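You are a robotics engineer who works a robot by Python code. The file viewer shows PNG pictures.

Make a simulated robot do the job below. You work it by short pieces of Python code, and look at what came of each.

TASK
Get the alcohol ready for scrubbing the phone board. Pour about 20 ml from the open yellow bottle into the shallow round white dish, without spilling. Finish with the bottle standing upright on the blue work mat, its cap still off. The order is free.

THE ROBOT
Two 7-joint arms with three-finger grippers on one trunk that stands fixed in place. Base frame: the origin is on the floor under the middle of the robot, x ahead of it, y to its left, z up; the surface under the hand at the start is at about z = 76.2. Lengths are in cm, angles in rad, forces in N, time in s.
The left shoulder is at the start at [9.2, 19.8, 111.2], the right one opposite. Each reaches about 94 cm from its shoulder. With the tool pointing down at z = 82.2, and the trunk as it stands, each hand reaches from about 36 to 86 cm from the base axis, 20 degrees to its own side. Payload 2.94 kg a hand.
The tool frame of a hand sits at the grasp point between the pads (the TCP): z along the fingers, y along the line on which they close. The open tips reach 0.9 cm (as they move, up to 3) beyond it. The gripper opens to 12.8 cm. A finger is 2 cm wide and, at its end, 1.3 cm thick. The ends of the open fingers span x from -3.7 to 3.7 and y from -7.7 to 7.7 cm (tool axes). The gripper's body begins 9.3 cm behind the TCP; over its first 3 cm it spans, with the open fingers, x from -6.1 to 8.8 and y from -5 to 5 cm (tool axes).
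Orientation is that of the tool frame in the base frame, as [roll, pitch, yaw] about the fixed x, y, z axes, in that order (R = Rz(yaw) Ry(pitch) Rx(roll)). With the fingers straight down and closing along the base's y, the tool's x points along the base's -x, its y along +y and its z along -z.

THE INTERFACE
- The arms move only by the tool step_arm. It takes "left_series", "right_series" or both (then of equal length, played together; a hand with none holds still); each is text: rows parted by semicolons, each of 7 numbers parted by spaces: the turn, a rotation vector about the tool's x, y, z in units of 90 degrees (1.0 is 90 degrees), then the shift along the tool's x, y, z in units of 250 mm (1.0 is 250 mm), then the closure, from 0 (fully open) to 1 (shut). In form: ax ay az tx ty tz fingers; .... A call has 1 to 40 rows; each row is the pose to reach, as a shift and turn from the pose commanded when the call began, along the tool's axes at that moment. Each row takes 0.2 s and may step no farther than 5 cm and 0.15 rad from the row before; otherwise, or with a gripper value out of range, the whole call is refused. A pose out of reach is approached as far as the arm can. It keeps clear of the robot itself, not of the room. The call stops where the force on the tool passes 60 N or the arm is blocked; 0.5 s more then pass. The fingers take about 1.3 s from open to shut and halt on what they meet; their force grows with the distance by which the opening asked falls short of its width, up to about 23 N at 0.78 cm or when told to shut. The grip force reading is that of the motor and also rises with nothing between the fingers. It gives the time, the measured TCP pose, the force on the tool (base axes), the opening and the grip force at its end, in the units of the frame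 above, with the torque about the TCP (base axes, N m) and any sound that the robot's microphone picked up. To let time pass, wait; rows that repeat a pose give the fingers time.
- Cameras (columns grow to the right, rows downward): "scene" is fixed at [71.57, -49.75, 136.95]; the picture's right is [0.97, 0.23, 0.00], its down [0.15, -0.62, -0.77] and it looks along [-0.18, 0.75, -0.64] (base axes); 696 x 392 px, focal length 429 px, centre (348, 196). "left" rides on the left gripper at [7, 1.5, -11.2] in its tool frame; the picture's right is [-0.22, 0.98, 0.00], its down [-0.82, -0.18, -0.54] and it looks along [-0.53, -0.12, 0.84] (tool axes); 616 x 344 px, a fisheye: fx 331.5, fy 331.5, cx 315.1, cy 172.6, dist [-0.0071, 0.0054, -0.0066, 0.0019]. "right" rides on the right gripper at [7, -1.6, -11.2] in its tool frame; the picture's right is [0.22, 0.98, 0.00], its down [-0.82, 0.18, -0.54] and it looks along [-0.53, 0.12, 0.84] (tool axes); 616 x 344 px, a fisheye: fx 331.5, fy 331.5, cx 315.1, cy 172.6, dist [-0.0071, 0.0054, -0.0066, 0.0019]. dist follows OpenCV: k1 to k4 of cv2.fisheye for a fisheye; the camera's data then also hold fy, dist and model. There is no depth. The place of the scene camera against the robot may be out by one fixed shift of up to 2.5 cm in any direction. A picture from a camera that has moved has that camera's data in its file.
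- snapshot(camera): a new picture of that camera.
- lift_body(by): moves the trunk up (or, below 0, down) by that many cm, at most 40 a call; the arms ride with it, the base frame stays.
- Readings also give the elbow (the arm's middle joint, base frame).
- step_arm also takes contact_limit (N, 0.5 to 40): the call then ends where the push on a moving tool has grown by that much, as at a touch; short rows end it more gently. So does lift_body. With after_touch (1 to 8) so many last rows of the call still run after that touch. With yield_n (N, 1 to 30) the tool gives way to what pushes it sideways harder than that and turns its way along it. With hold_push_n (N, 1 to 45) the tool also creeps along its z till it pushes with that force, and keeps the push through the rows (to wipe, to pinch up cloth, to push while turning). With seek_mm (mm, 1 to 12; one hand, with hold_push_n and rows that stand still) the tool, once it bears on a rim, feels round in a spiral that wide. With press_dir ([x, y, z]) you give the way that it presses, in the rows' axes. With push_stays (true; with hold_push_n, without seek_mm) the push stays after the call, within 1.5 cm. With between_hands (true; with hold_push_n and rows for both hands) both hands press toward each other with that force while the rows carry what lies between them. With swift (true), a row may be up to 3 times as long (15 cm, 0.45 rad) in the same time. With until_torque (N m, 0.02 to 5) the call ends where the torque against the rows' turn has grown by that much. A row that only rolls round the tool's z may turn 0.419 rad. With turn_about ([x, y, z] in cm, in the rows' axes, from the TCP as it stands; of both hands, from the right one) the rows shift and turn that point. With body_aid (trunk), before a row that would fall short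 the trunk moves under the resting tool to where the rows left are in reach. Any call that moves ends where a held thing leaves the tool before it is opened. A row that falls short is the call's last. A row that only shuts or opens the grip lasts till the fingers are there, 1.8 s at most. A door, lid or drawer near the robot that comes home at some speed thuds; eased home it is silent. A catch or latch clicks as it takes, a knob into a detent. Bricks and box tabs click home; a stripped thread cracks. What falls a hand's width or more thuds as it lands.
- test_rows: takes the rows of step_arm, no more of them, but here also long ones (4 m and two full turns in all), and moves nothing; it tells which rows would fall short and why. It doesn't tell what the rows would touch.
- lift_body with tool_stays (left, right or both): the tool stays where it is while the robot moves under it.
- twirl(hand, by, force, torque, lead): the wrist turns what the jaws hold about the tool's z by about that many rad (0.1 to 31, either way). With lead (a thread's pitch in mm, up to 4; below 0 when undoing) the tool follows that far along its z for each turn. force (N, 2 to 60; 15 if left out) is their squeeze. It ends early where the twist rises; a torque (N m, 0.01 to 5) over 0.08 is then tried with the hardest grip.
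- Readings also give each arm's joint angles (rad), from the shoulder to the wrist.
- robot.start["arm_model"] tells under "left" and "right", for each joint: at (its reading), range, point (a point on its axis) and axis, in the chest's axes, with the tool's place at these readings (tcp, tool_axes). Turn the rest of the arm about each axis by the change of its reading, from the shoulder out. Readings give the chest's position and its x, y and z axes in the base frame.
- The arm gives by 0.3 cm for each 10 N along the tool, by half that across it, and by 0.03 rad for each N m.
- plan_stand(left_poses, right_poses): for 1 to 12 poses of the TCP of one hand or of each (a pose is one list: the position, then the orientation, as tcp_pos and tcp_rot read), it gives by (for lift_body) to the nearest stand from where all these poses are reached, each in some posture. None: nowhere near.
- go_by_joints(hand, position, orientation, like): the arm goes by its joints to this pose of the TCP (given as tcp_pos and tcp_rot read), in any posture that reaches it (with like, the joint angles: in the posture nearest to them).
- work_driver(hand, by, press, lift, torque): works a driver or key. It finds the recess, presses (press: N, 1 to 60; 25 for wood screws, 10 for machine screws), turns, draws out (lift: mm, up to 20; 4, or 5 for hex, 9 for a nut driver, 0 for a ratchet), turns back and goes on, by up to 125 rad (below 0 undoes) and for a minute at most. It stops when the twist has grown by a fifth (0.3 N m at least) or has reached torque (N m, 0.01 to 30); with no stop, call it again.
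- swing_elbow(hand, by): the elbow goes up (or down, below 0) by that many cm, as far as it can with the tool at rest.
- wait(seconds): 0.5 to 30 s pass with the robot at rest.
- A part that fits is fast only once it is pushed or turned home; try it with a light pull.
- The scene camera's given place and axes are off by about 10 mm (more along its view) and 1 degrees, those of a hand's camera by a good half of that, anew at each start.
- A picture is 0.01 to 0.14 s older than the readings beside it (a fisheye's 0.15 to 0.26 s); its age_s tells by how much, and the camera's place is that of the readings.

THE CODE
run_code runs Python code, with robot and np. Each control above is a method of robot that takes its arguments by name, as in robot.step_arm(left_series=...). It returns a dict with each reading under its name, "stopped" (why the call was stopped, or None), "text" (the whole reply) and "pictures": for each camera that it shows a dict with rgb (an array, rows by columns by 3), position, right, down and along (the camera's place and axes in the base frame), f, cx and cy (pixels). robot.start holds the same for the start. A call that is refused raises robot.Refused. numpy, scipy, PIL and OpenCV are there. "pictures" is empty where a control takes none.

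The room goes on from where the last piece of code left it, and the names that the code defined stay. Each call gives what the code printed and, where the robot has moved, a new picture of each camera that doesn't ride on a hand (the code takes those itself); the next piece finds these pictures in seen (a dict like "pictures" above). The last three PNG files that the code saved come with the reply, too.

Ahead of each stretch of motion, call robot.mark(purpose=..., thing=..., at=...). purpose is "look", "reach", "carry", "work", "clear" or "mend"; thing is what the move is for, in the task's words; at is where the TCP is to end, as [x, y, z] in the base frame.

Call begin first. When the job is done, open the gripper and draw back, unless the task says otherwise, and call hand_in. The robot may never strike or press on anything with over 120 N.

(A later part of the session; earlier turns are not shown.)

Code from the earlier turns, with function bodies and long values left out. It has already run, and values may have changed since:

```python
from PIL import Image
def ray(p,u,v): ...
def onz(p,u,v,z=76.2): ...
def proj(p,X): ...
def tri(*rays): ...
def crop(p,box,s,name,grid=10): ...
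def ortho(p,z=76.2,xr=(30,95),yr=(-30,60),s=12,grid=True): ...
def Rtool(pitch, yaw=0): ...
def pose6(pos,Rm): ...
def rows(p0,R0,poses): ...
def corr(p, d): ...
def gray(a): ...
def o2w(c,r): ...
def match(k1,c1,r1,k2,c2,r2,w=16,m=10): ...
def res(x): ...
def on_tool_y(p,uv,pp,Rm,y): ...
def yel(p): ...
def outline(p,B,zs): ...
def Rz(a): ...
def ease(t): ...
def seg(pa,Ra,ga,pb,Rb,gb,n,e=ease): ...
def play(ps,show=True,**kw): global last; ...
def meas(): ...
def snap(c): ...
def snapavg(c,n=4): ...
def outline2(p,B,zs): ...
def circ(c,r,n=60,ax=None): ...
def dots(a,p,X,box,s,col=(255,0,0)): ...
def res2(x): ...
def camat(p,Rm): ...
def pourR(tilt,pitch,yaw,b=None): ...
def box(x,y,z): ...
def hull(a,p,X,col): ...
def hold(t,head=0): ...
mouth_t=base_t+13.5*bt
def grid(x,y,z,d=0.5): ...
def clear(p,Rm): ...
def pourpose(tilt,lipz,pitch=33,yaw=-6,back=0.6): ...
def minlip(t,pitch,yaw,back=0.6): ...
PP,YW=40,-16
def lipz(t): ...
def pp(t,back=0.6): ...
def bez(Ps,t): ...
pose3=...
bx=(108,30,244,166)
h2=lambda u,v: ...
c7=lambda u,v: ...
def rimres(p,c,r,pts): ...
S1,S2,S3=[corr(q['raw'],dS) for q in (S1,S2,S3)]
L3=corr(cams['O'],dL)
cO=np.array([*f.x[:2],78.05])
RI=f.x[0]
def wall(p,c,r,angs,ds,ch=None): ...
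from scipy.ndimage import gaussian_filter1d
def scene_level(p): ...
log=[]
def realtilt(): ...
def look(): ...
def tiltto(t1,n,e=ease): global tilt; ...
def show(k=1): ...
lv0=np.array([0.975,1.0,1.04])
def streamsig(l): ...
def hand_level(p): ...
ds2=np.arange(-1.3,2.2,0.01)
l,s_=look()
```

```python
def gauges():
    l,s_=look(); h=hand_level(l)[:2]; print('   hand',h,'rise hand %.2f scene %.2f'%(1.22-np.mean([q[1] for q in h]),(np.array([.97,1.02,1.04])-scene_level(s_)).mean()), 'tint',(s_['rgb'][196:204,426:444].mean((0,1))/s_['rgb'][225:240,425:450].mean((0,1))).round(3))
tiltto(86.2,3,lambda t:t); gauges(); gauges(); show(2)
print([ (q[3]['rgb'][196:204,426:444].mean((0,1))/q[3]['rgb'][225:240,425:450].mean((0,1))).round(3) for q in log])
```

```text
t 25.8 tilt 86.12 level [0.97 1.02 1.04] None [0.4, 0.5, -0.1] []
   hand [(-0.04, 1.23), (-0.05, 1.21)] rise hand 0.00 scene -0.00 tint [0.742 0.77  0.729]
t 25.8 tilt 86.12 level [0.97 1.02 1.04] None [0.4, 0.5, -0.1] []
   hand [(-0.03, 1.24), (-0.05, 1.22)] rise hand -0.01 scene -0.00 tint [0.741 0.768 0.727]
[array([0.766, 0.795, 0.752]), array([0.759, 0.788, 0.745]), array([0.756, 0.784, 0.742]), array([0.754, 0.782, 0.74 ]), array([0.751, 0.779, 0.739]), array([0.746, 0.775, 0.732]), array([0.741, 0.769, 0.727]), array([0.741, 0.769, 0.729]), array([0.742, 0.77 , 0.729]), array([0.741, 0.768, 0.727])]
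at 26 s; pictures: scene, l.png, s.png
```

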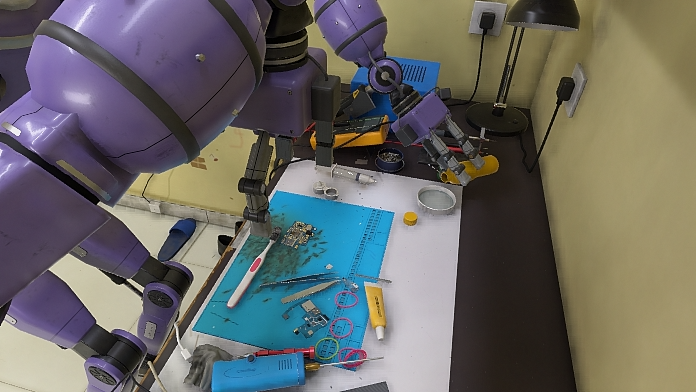

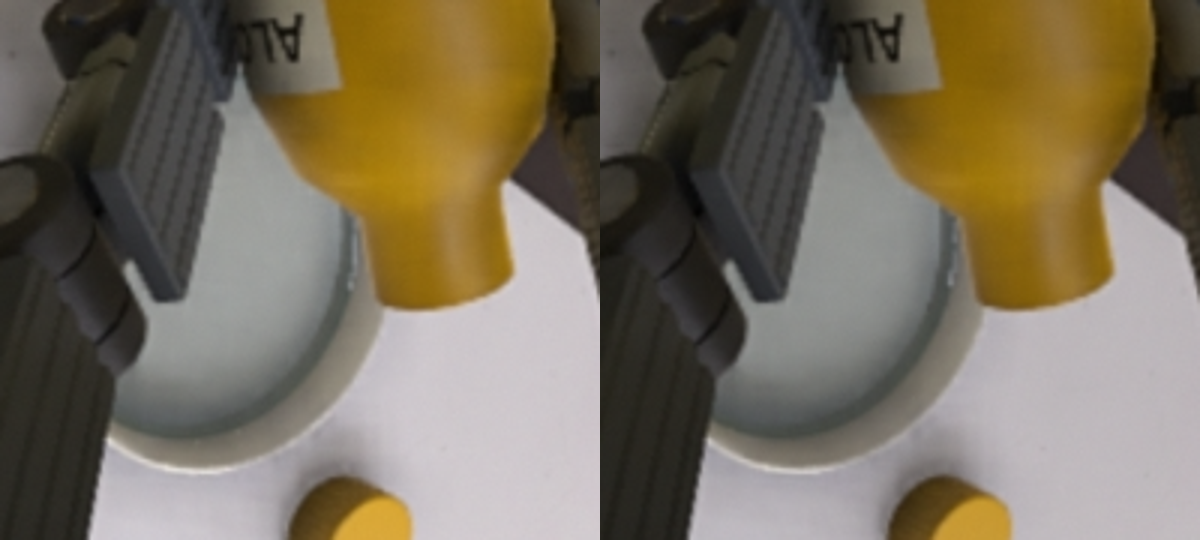

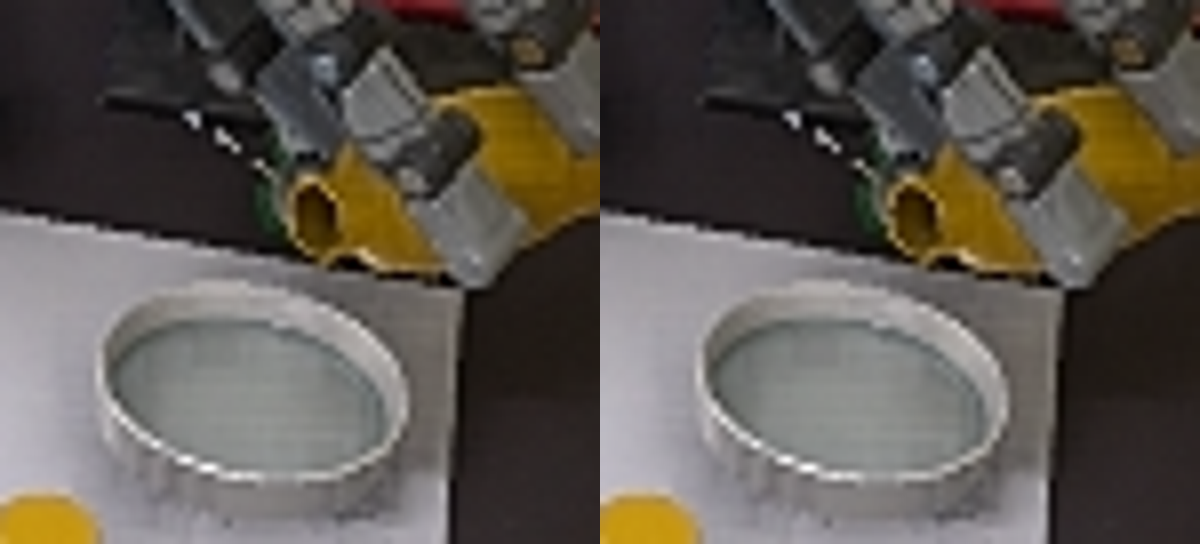

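```python
w=robot.wait(seconds=4); last=w; print(w['left_mean force'],w['right_mean force'],w['left_ft_torque']); gauges()
print([(t,round(hold(t)),round(hold(t,0.25))) for t in (84,86,87,88,89,90,91,92,93,94,96)])
Image.fromarray(log[-1][2]['rgb']).resize((1232,688),Image.LANCZOS).save('l.png')
```

```text
[-0.01, -0.09, -0.69] [0.13, 0.01, 0.13] [-0.03, -0.01, -0.02]
t 30.5 tilt 86.18 level [0.97 1.02 1.04] None [0.3, -0.4, 0.2] []
   hand [(0.0, 1.24), (-0.03, 1.22)] rise hand -0.01 scene -0.00 tint [0.742 0.769 0.728]
[(84, 54, 65), (86, 43, 54), (87, 38, 49), (88, 33, 43), (89, 28, 38), (90, 23, 33), (91, 19, 28), (92, 15, 23), (93, 11, 19), (94, 8, 15), (96, 5, 10)]
at 30 s; pictures: scene, l.png
```

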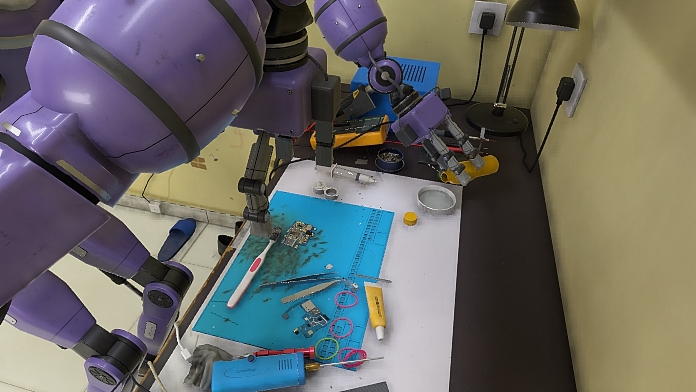

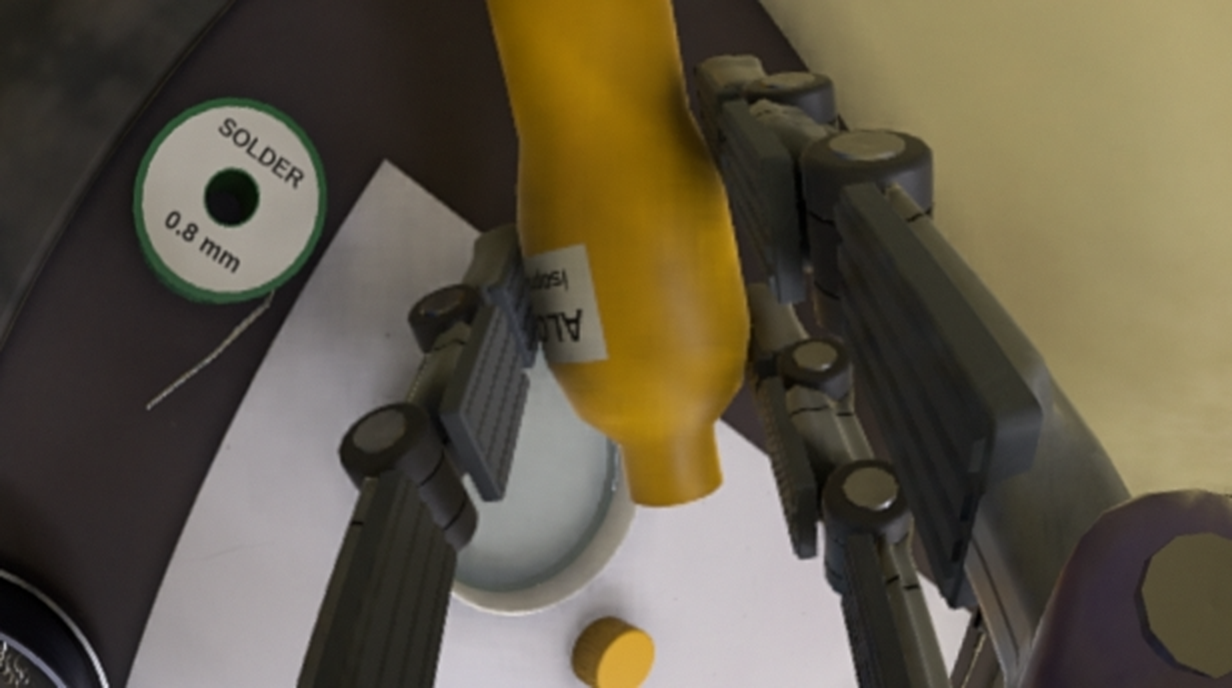

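```python
def rise():
    l,s_=log[-1][2:]; h=hand_level(l)[:2]
    return 1.225-np.mean([q[1] for q in h]),(np.array([.97,1.02,1.04])-scene_level(s_)).mean()
print([clear(*pp(t)) for t in (88,90,93,96)])
tiltto(87.8,3,lambda t:t); gauges(); gauges(); show(2)
```

```text
[{'bot': ('dish', 2.5), 'thumb': ('dish', 1.4), 'body': ('iron', 3.5)}, {'bot': ('dish', 2.3), 'thumb': ('dish', 1.4), 'body': ('iron', 3.8)}, {'bot': ('dish', 2.2), 'thumb': ('dish', 1.6), 'body': ('iron', 4.4)}, {'bot': ('dish', 2.2), 'thumb': ('dish', 1.8), 'body': ('tin', 4.9)}]
t 31.3 tilt 87.78 level [0.97 1.02 1.04] None [-0.5, 0.0, -1.4] []
   hand [(0.18, 1.28), (0.15, 1.22)] rise hand -0.03 scene -0.00 tint [0.736 0.762 0.72 ]
t 31.3 tilt 87.78 level [0.96 1.02 1.04] None [-0.5, 0.0, -1.4] []
   hand [(0.13, 1.25), (0.08, 1.22)] rise hand -0.01 scene 0.00 tint [0.735 0.762 0.72 ]
at 32 s; pictures: scene, l.png, s.png
```

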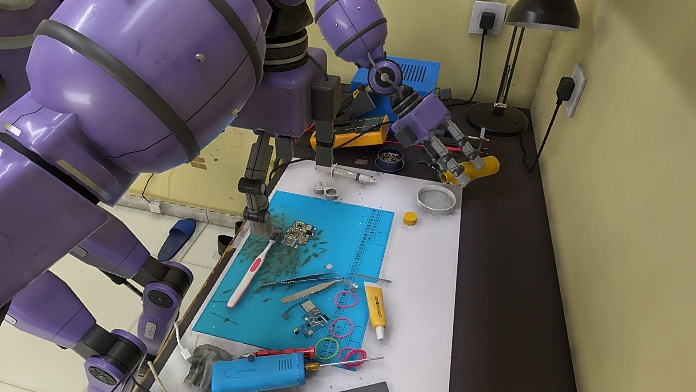

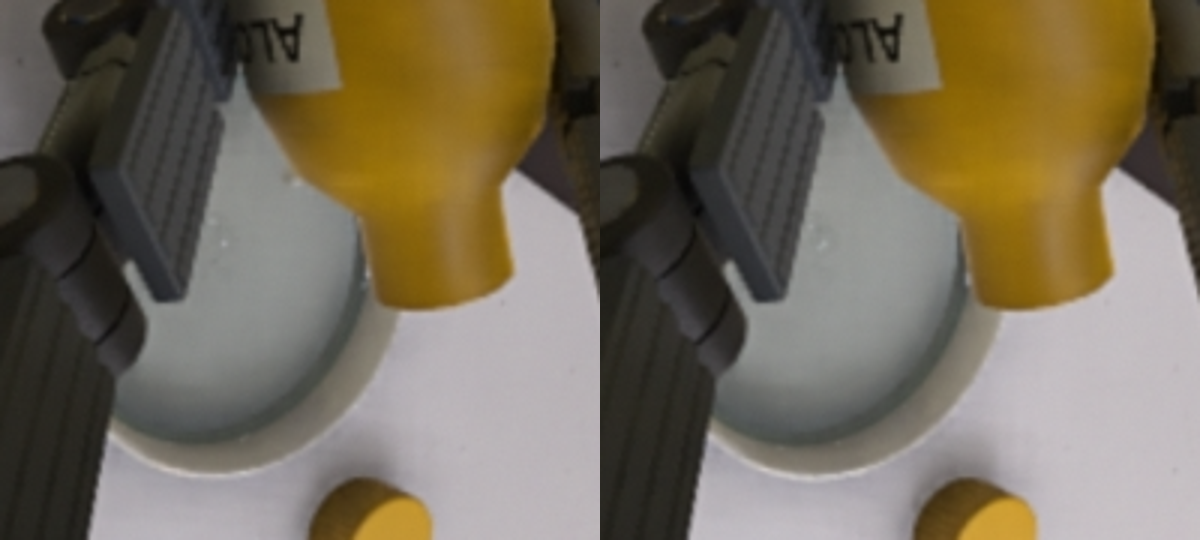

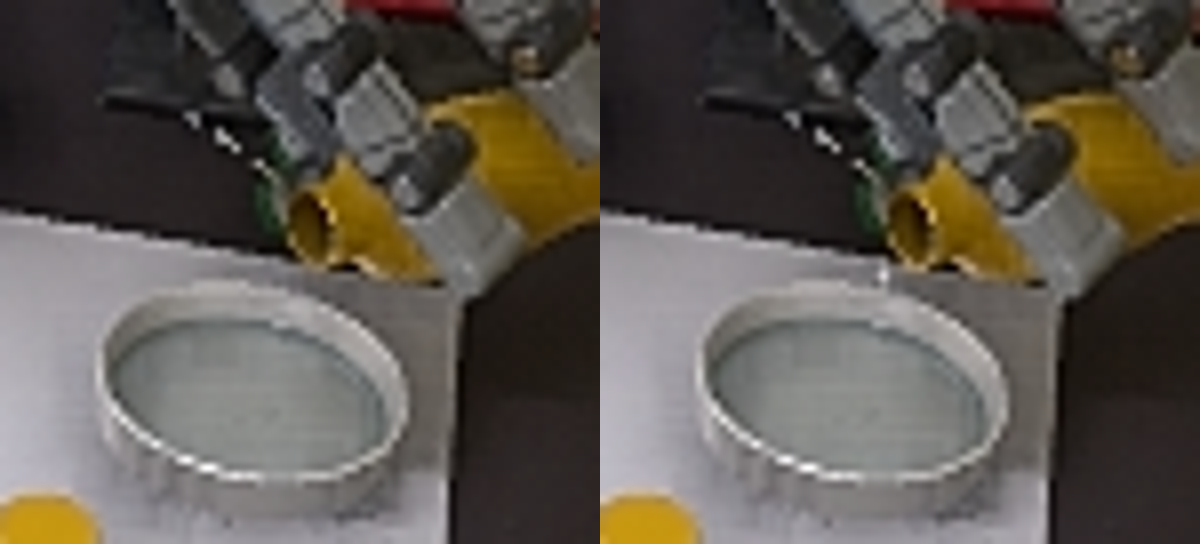

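```python
l=log[-2][2]
print('landing',onz(l,190+225/3,150+243/3,77.05),onz(l,190+297/3,150+182/3,77.05),onz(log[-1][3],405+268/8,150+415/8,77.05))
p_,Rm=meas(); print('mouth',p_+Rm@mouth_t)
gauges(); gauges()
Image.fromarray(np.hstack([crop(q[2],(240,185,340,285),5,'tmp0.jpg',0) for q in log[-4:]])).save('l.png')
Image.fromarray(np.hstack([crop(q[3],(412,168,462,218),10,'tmp0.jpg',0) for q in log[-4:]])).save('s.png')
```

```text
landing [74.92370009 25.2861812  77.05      ] [76.69032571 24.29001026 77.05      ] [75.09681858 24.64484564 77.05      ]
mouth [74.96691362 25.37246717 83.12000807]
t 31.3 tilt 87.78 level [0.97 1.02 1.04] None [-0.5, 0.0, -1.4] []
   hand [(0.1, 1.25), (0.06, 1.21)] rise hand -0.01 scene -0.00 tint [0.735 0.763 0.721]
t 31.3 tilt 87.78 level [0.97 1.02 1.04] None [-0.5, 0.0, -1.4] []
   hand [(0.09, 1.25), (0.04, 1.23)] rise hand -0.02 scene -0.00 tint [0.736 0.761 0.721]
at 32 s; pictures: l.png, s.png
```

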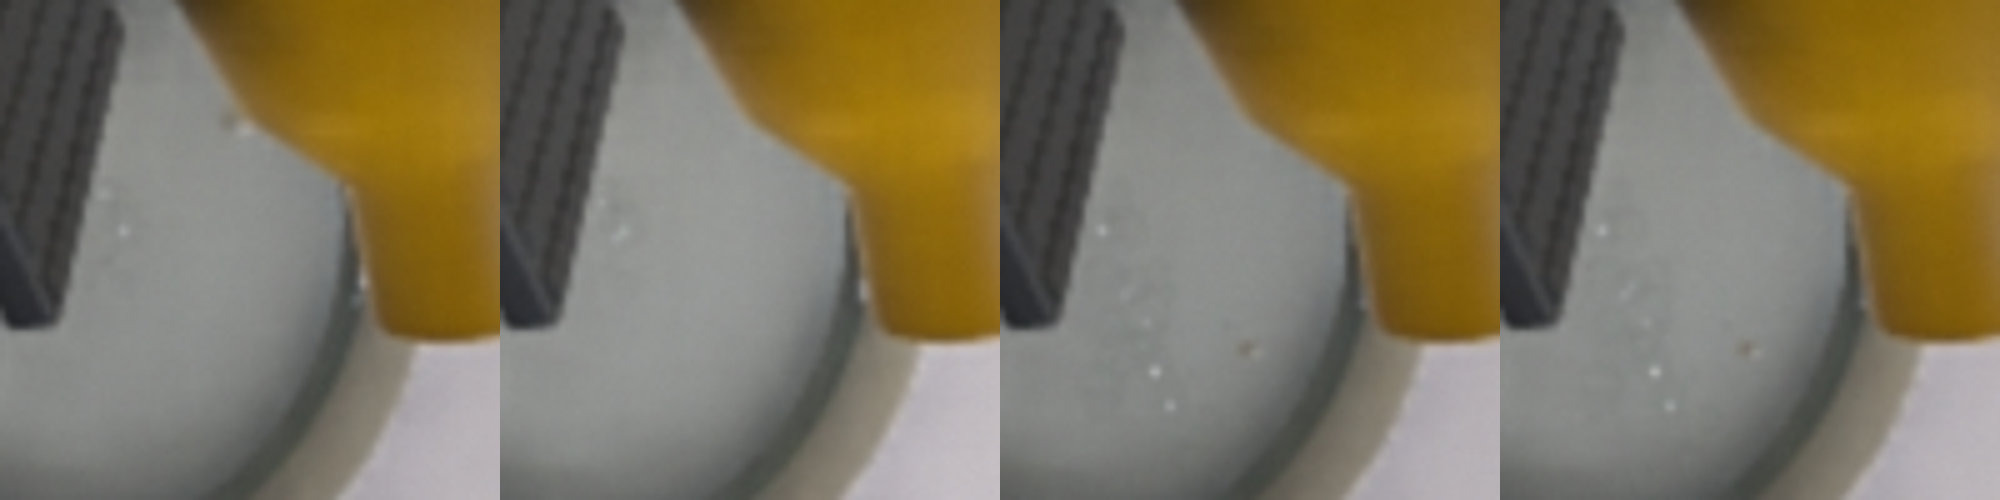

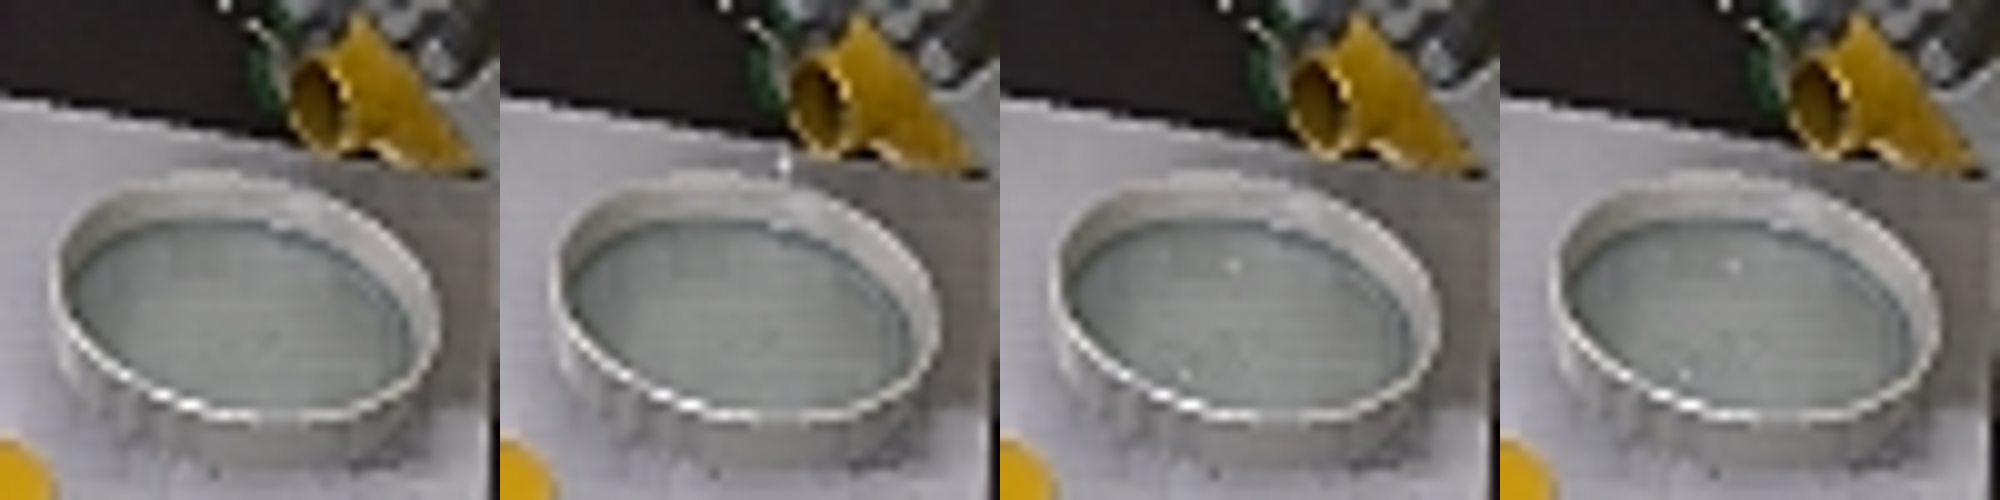

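```python
print('landing',onz(log[-1][2],274,266,77.05))
pp_old=pp
def pp(t):
    k=np.clip((t-87.8)/1.7,0,1)
    return pourpose(t,lipz(t)-0.5*k,PP,YW,0.6+0.7*k)
print([clear(*pp(t)) for t in (89.5,93)])
tiltto(89.5,4,lambda t:t); gauges()
for i in range(2):
    last=robot.wait(seconds=0.7); gauges()
show(3)
```

```text
landing [73.25111111 23.69218571 77.05      ]
[{'bot': ('dish', 2.0), 'thumb': ('table', 1.8), 'body': ('iron', 3.1)}, {'bot': ('dish', 1.8), 'thumb': ('table', 1.8), 'body': ('iron', 3.9)}]
t 33.4 tilt 89.48 level [0.78 0.8  0.82] None [0.7, -0.1, -1.1] []
   hand [(-0.14, 1.04), (-0.2, 1.05)] rise hand 0.18 scene 0.21 tint [0.751 0.774 0.742]
t 34.2 tilt 89.48 level [0.71 0.76 0.8 ] None [-0.5, 0.7, -0.8] []
   hand [(-0.11, 0.95), (-0.15, 0.95)] rise hand 0.27 scene 0.25 tint [0.754 0.776 0.741]
t 35.1 tilt 89.48 level [0.7  0.72 0.74] None [-0.8, -0.2, -0.5] []
   hand [(-0.13, 0.94), (-0.16, 0.92)] rise hand 0.29 scene 0.29 tint [0.752 0.775 0.742]
at 35 s; pictures: scene, l.png, s.png
```

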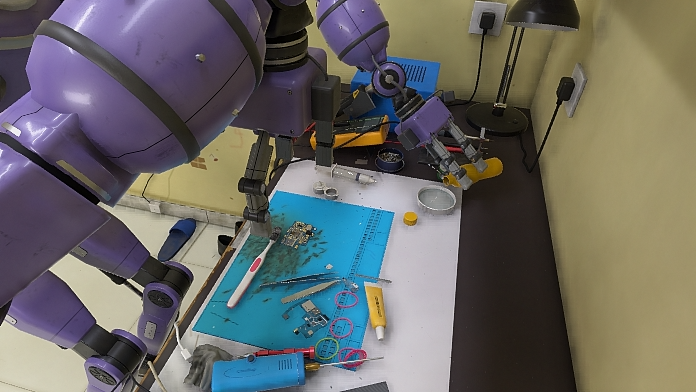

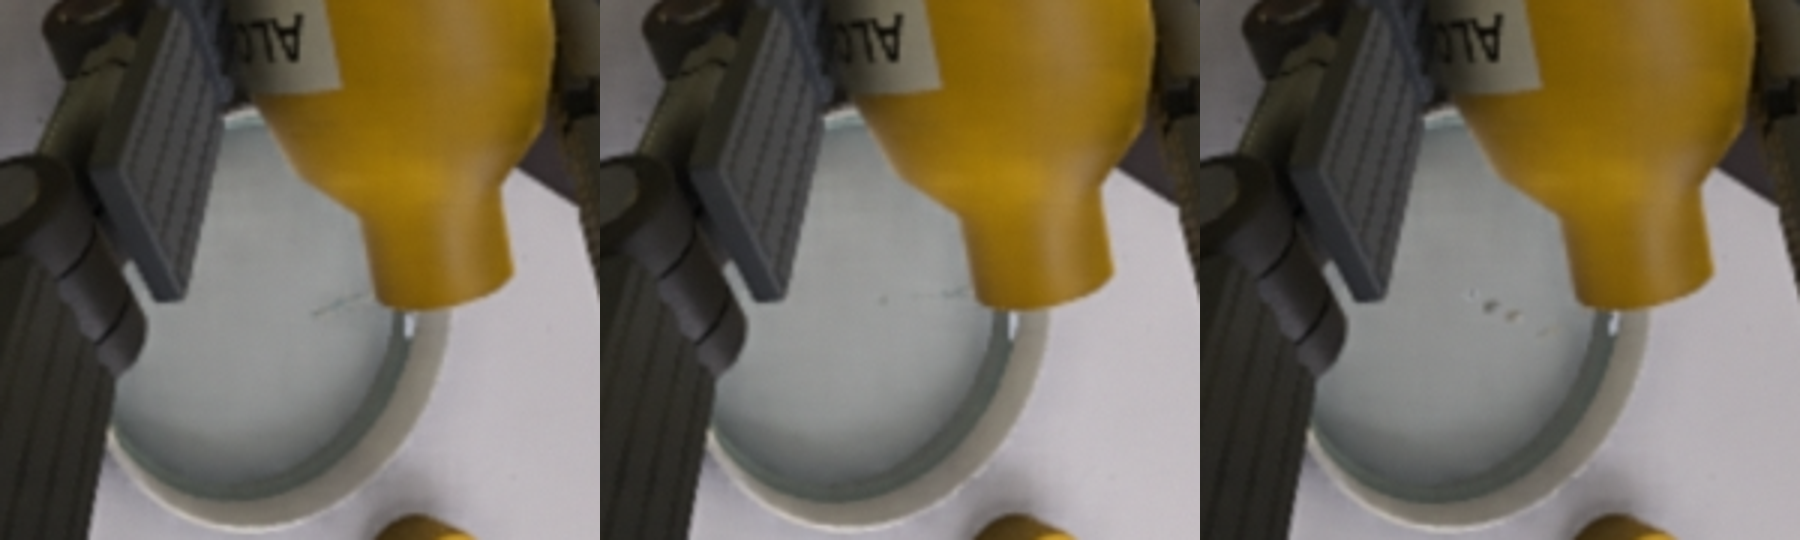

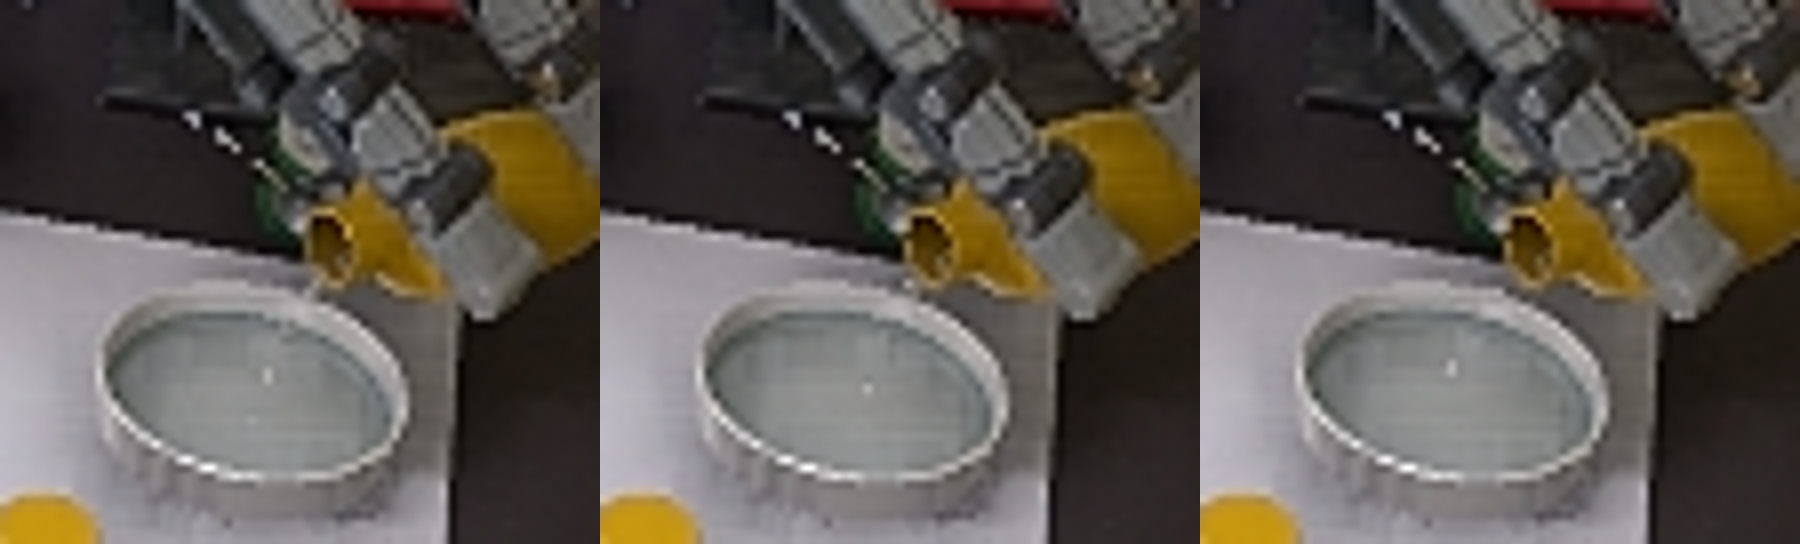

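```python
gauges()
for i,q in enumerate(log): print(i,q[0],round(q[1],1),end=' | ')
iA=[i for i,q in enumerate(log) if q[0]==30.5][0]
Image.fromarray(np.hstack([crop(log[iA][2],(218,165,338,315),7,'tmp0.jpg',0),crop(log[-1][2],(222,182,342,332),7,'tmp0.jpg',0)])).save('l.png')
Image.fromarray(np.vstack([np.hstack([crop(log[i][3],(413,182,459,214),18,'tmp0.jpg',0) for i in ii]) for ii in ((iA,-5),(-4,-1))])).save('s.png')
```

```text
t 35.1 tilt 89.48 level [0.56 0.53 0.55] None [-0.8, -0.2, -0.5] []
   hand [(-0.12, 0.79), (-0.15, 0.78)] rise hand 0.43 scene 0.46 tint [0.747 0.769 0.736]
0 16.2 72.0 | 1 17.2 74.8 | 2 18.3 77.4 | 3 19.6 79.5 | 4 21.3 81.4 | 5 22.5 82.9 | 6 24.2 84.7 | 7 24.2 84.7 | 8 25.8 86.1 | 9 25.8 86.1 | 10 30.5 86.2 | 11 31.3 87.8 | 12 31.3 87.8 | 13 31.3 87.8 | 14 31.3 87.8 | 15 33.4 89.5 | 16 34.2 89.5 | 17 35.1 89.5 | 18 35.1 89.5 |
at 39 s; pictures: l.png, s.png
```

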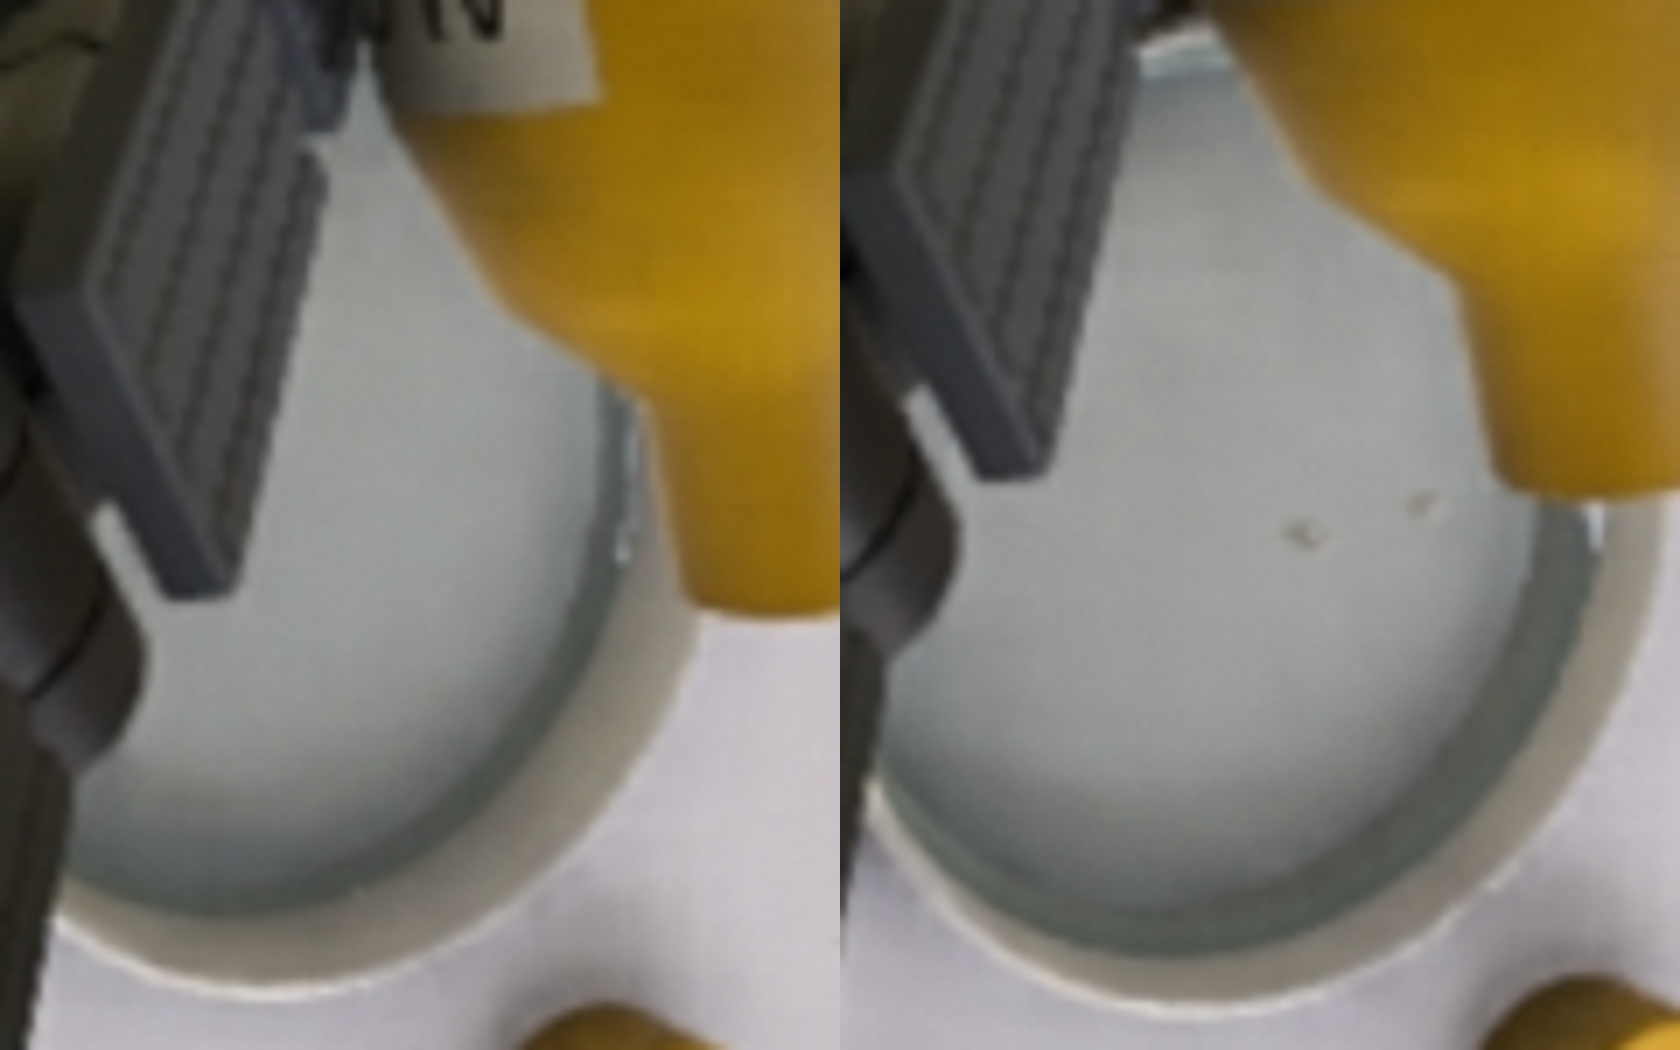

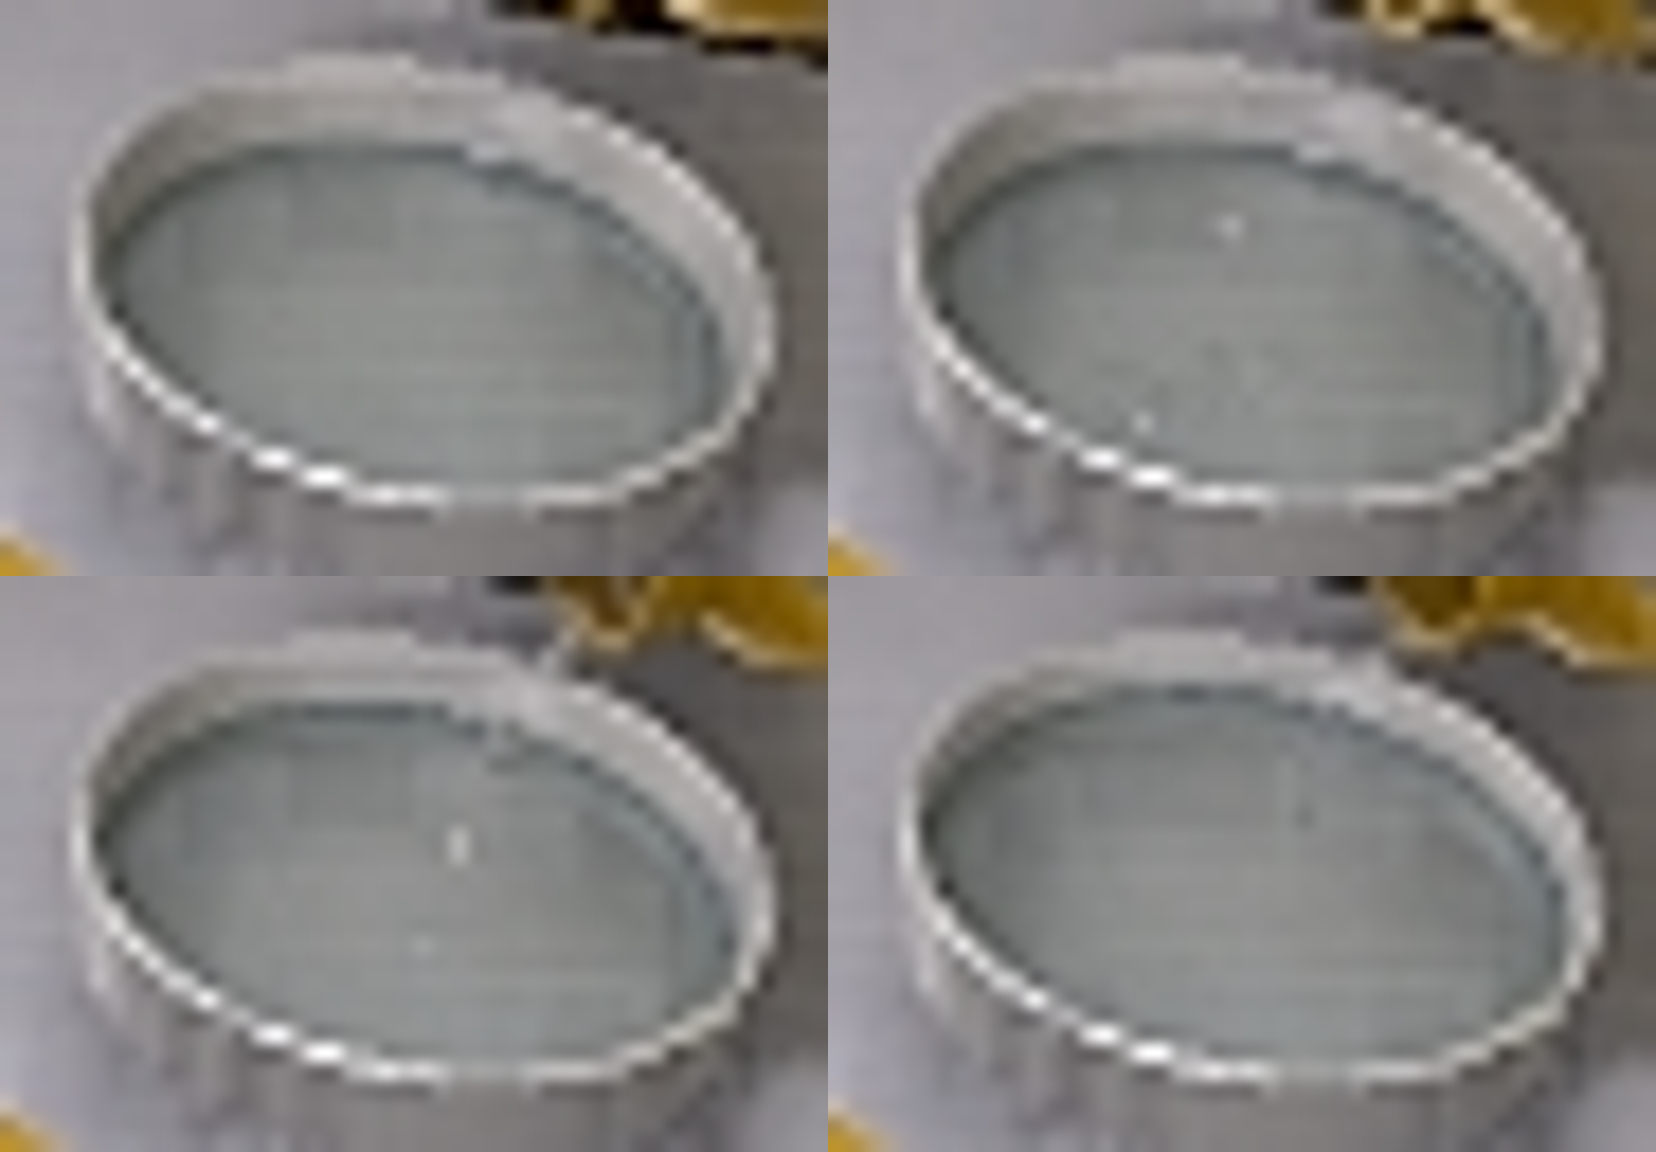

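```python
gauges()
for i in range(5):
    if np.mean(rise())>=0.50: break
    last=robot.wait(seconds=0.7); gauges()
if np.mean(rise())>=0.49:
    ps=[(*pourpose(t,lipz(t)-0.5*(t-78)/11.5,PP,YW,0.6+0.7*(t-78)/11.5),0.73) for t in (88,85,82,79.5,78)]
    robot.mark(purpose='work',thing='stop the pour into the white dish',at=list(map(float,ps[-1][0])))
    play(ps,show=False); tilt=78; gauges()
show(3)
```

```text
t 35.1 tilt 89.48 level [0.49 0.5  0.51] None [-0.8, -0.2, -0.5] []
   hand [(-0.12, 0.73), (-0.15, 0.71)] rise hand 0.50 scene 0.51 tint [0.745 0.769 0.735]
t 43.0 tilt 77.79 level [0.49 0.5  0.51] None [0.2, 0.1, 0.1] []
   hand [(-0.19, 0.7), (-0.2, 0.7)] rise hand 0.52 scene 0.51 tint [0.772 0.795 0.76 ]
at 43 s; pictures: scene, l.png, s.png
```

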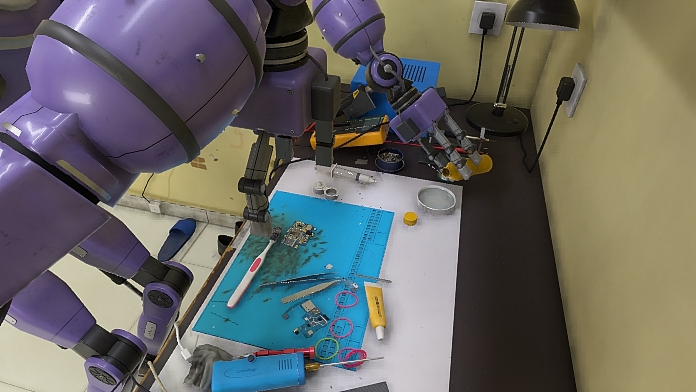

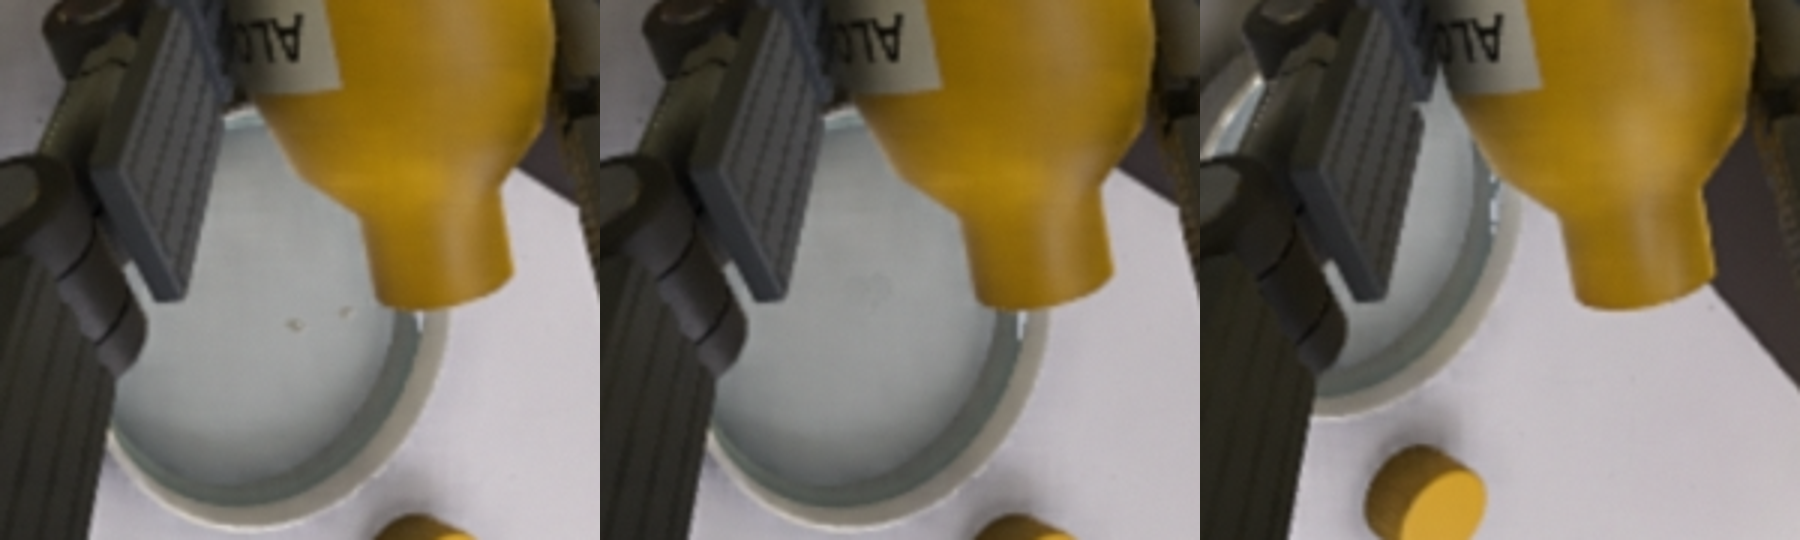

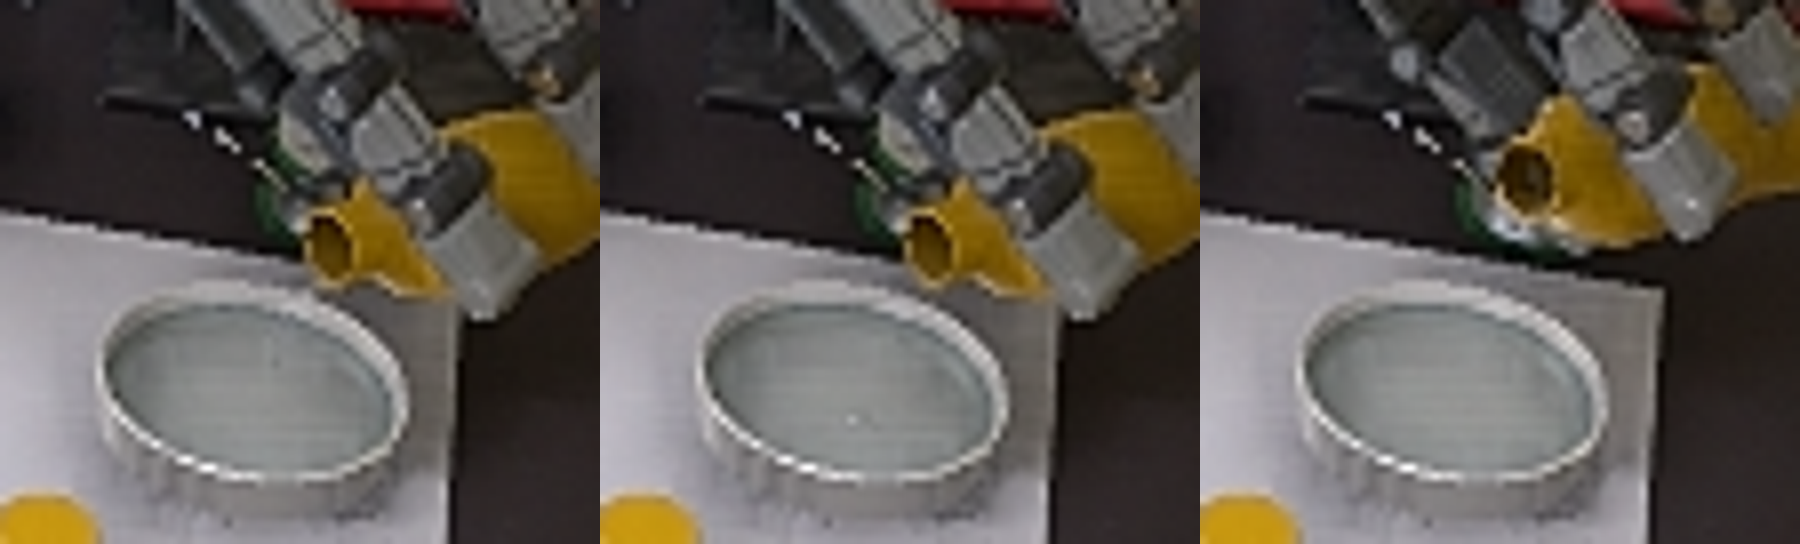

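```python
pp=pp_old
robot.mark(purpose='carry',thing='open yellow bottle',at=[55.3,14.5,85.9])
tiltto(45,10); print(last['stopped'],meas()[0],pose3[0])
robot.snapshot(camera='left')
L4=snapavg('left'); S4=snapavg('scene',8)
print(scene_level(S4),scene_level(S3),hand_level(L4),hand_level(L3))
crop(L4,bx,7,'l.png'); Image.fromarray(L4['rgb']).resize((1232,688),Image.LANCZOS).save('l2.png')
```

```text
None [74.93 29.68 88.1 ] [74.49 29.64 88.36]
[0.57 0.55 0.58] [0.97 0.98 1.04] [(0.18, 0.81), (0.17, 0.76), (0.14, 0.75), (0.12, 0.84)] [(-0.03, 1.22), (-0.02, 1.14), (-0.03, 1.12), (-0.05, 1.25)]
at 46 s; pictures: scene, l.png, l2.png
```

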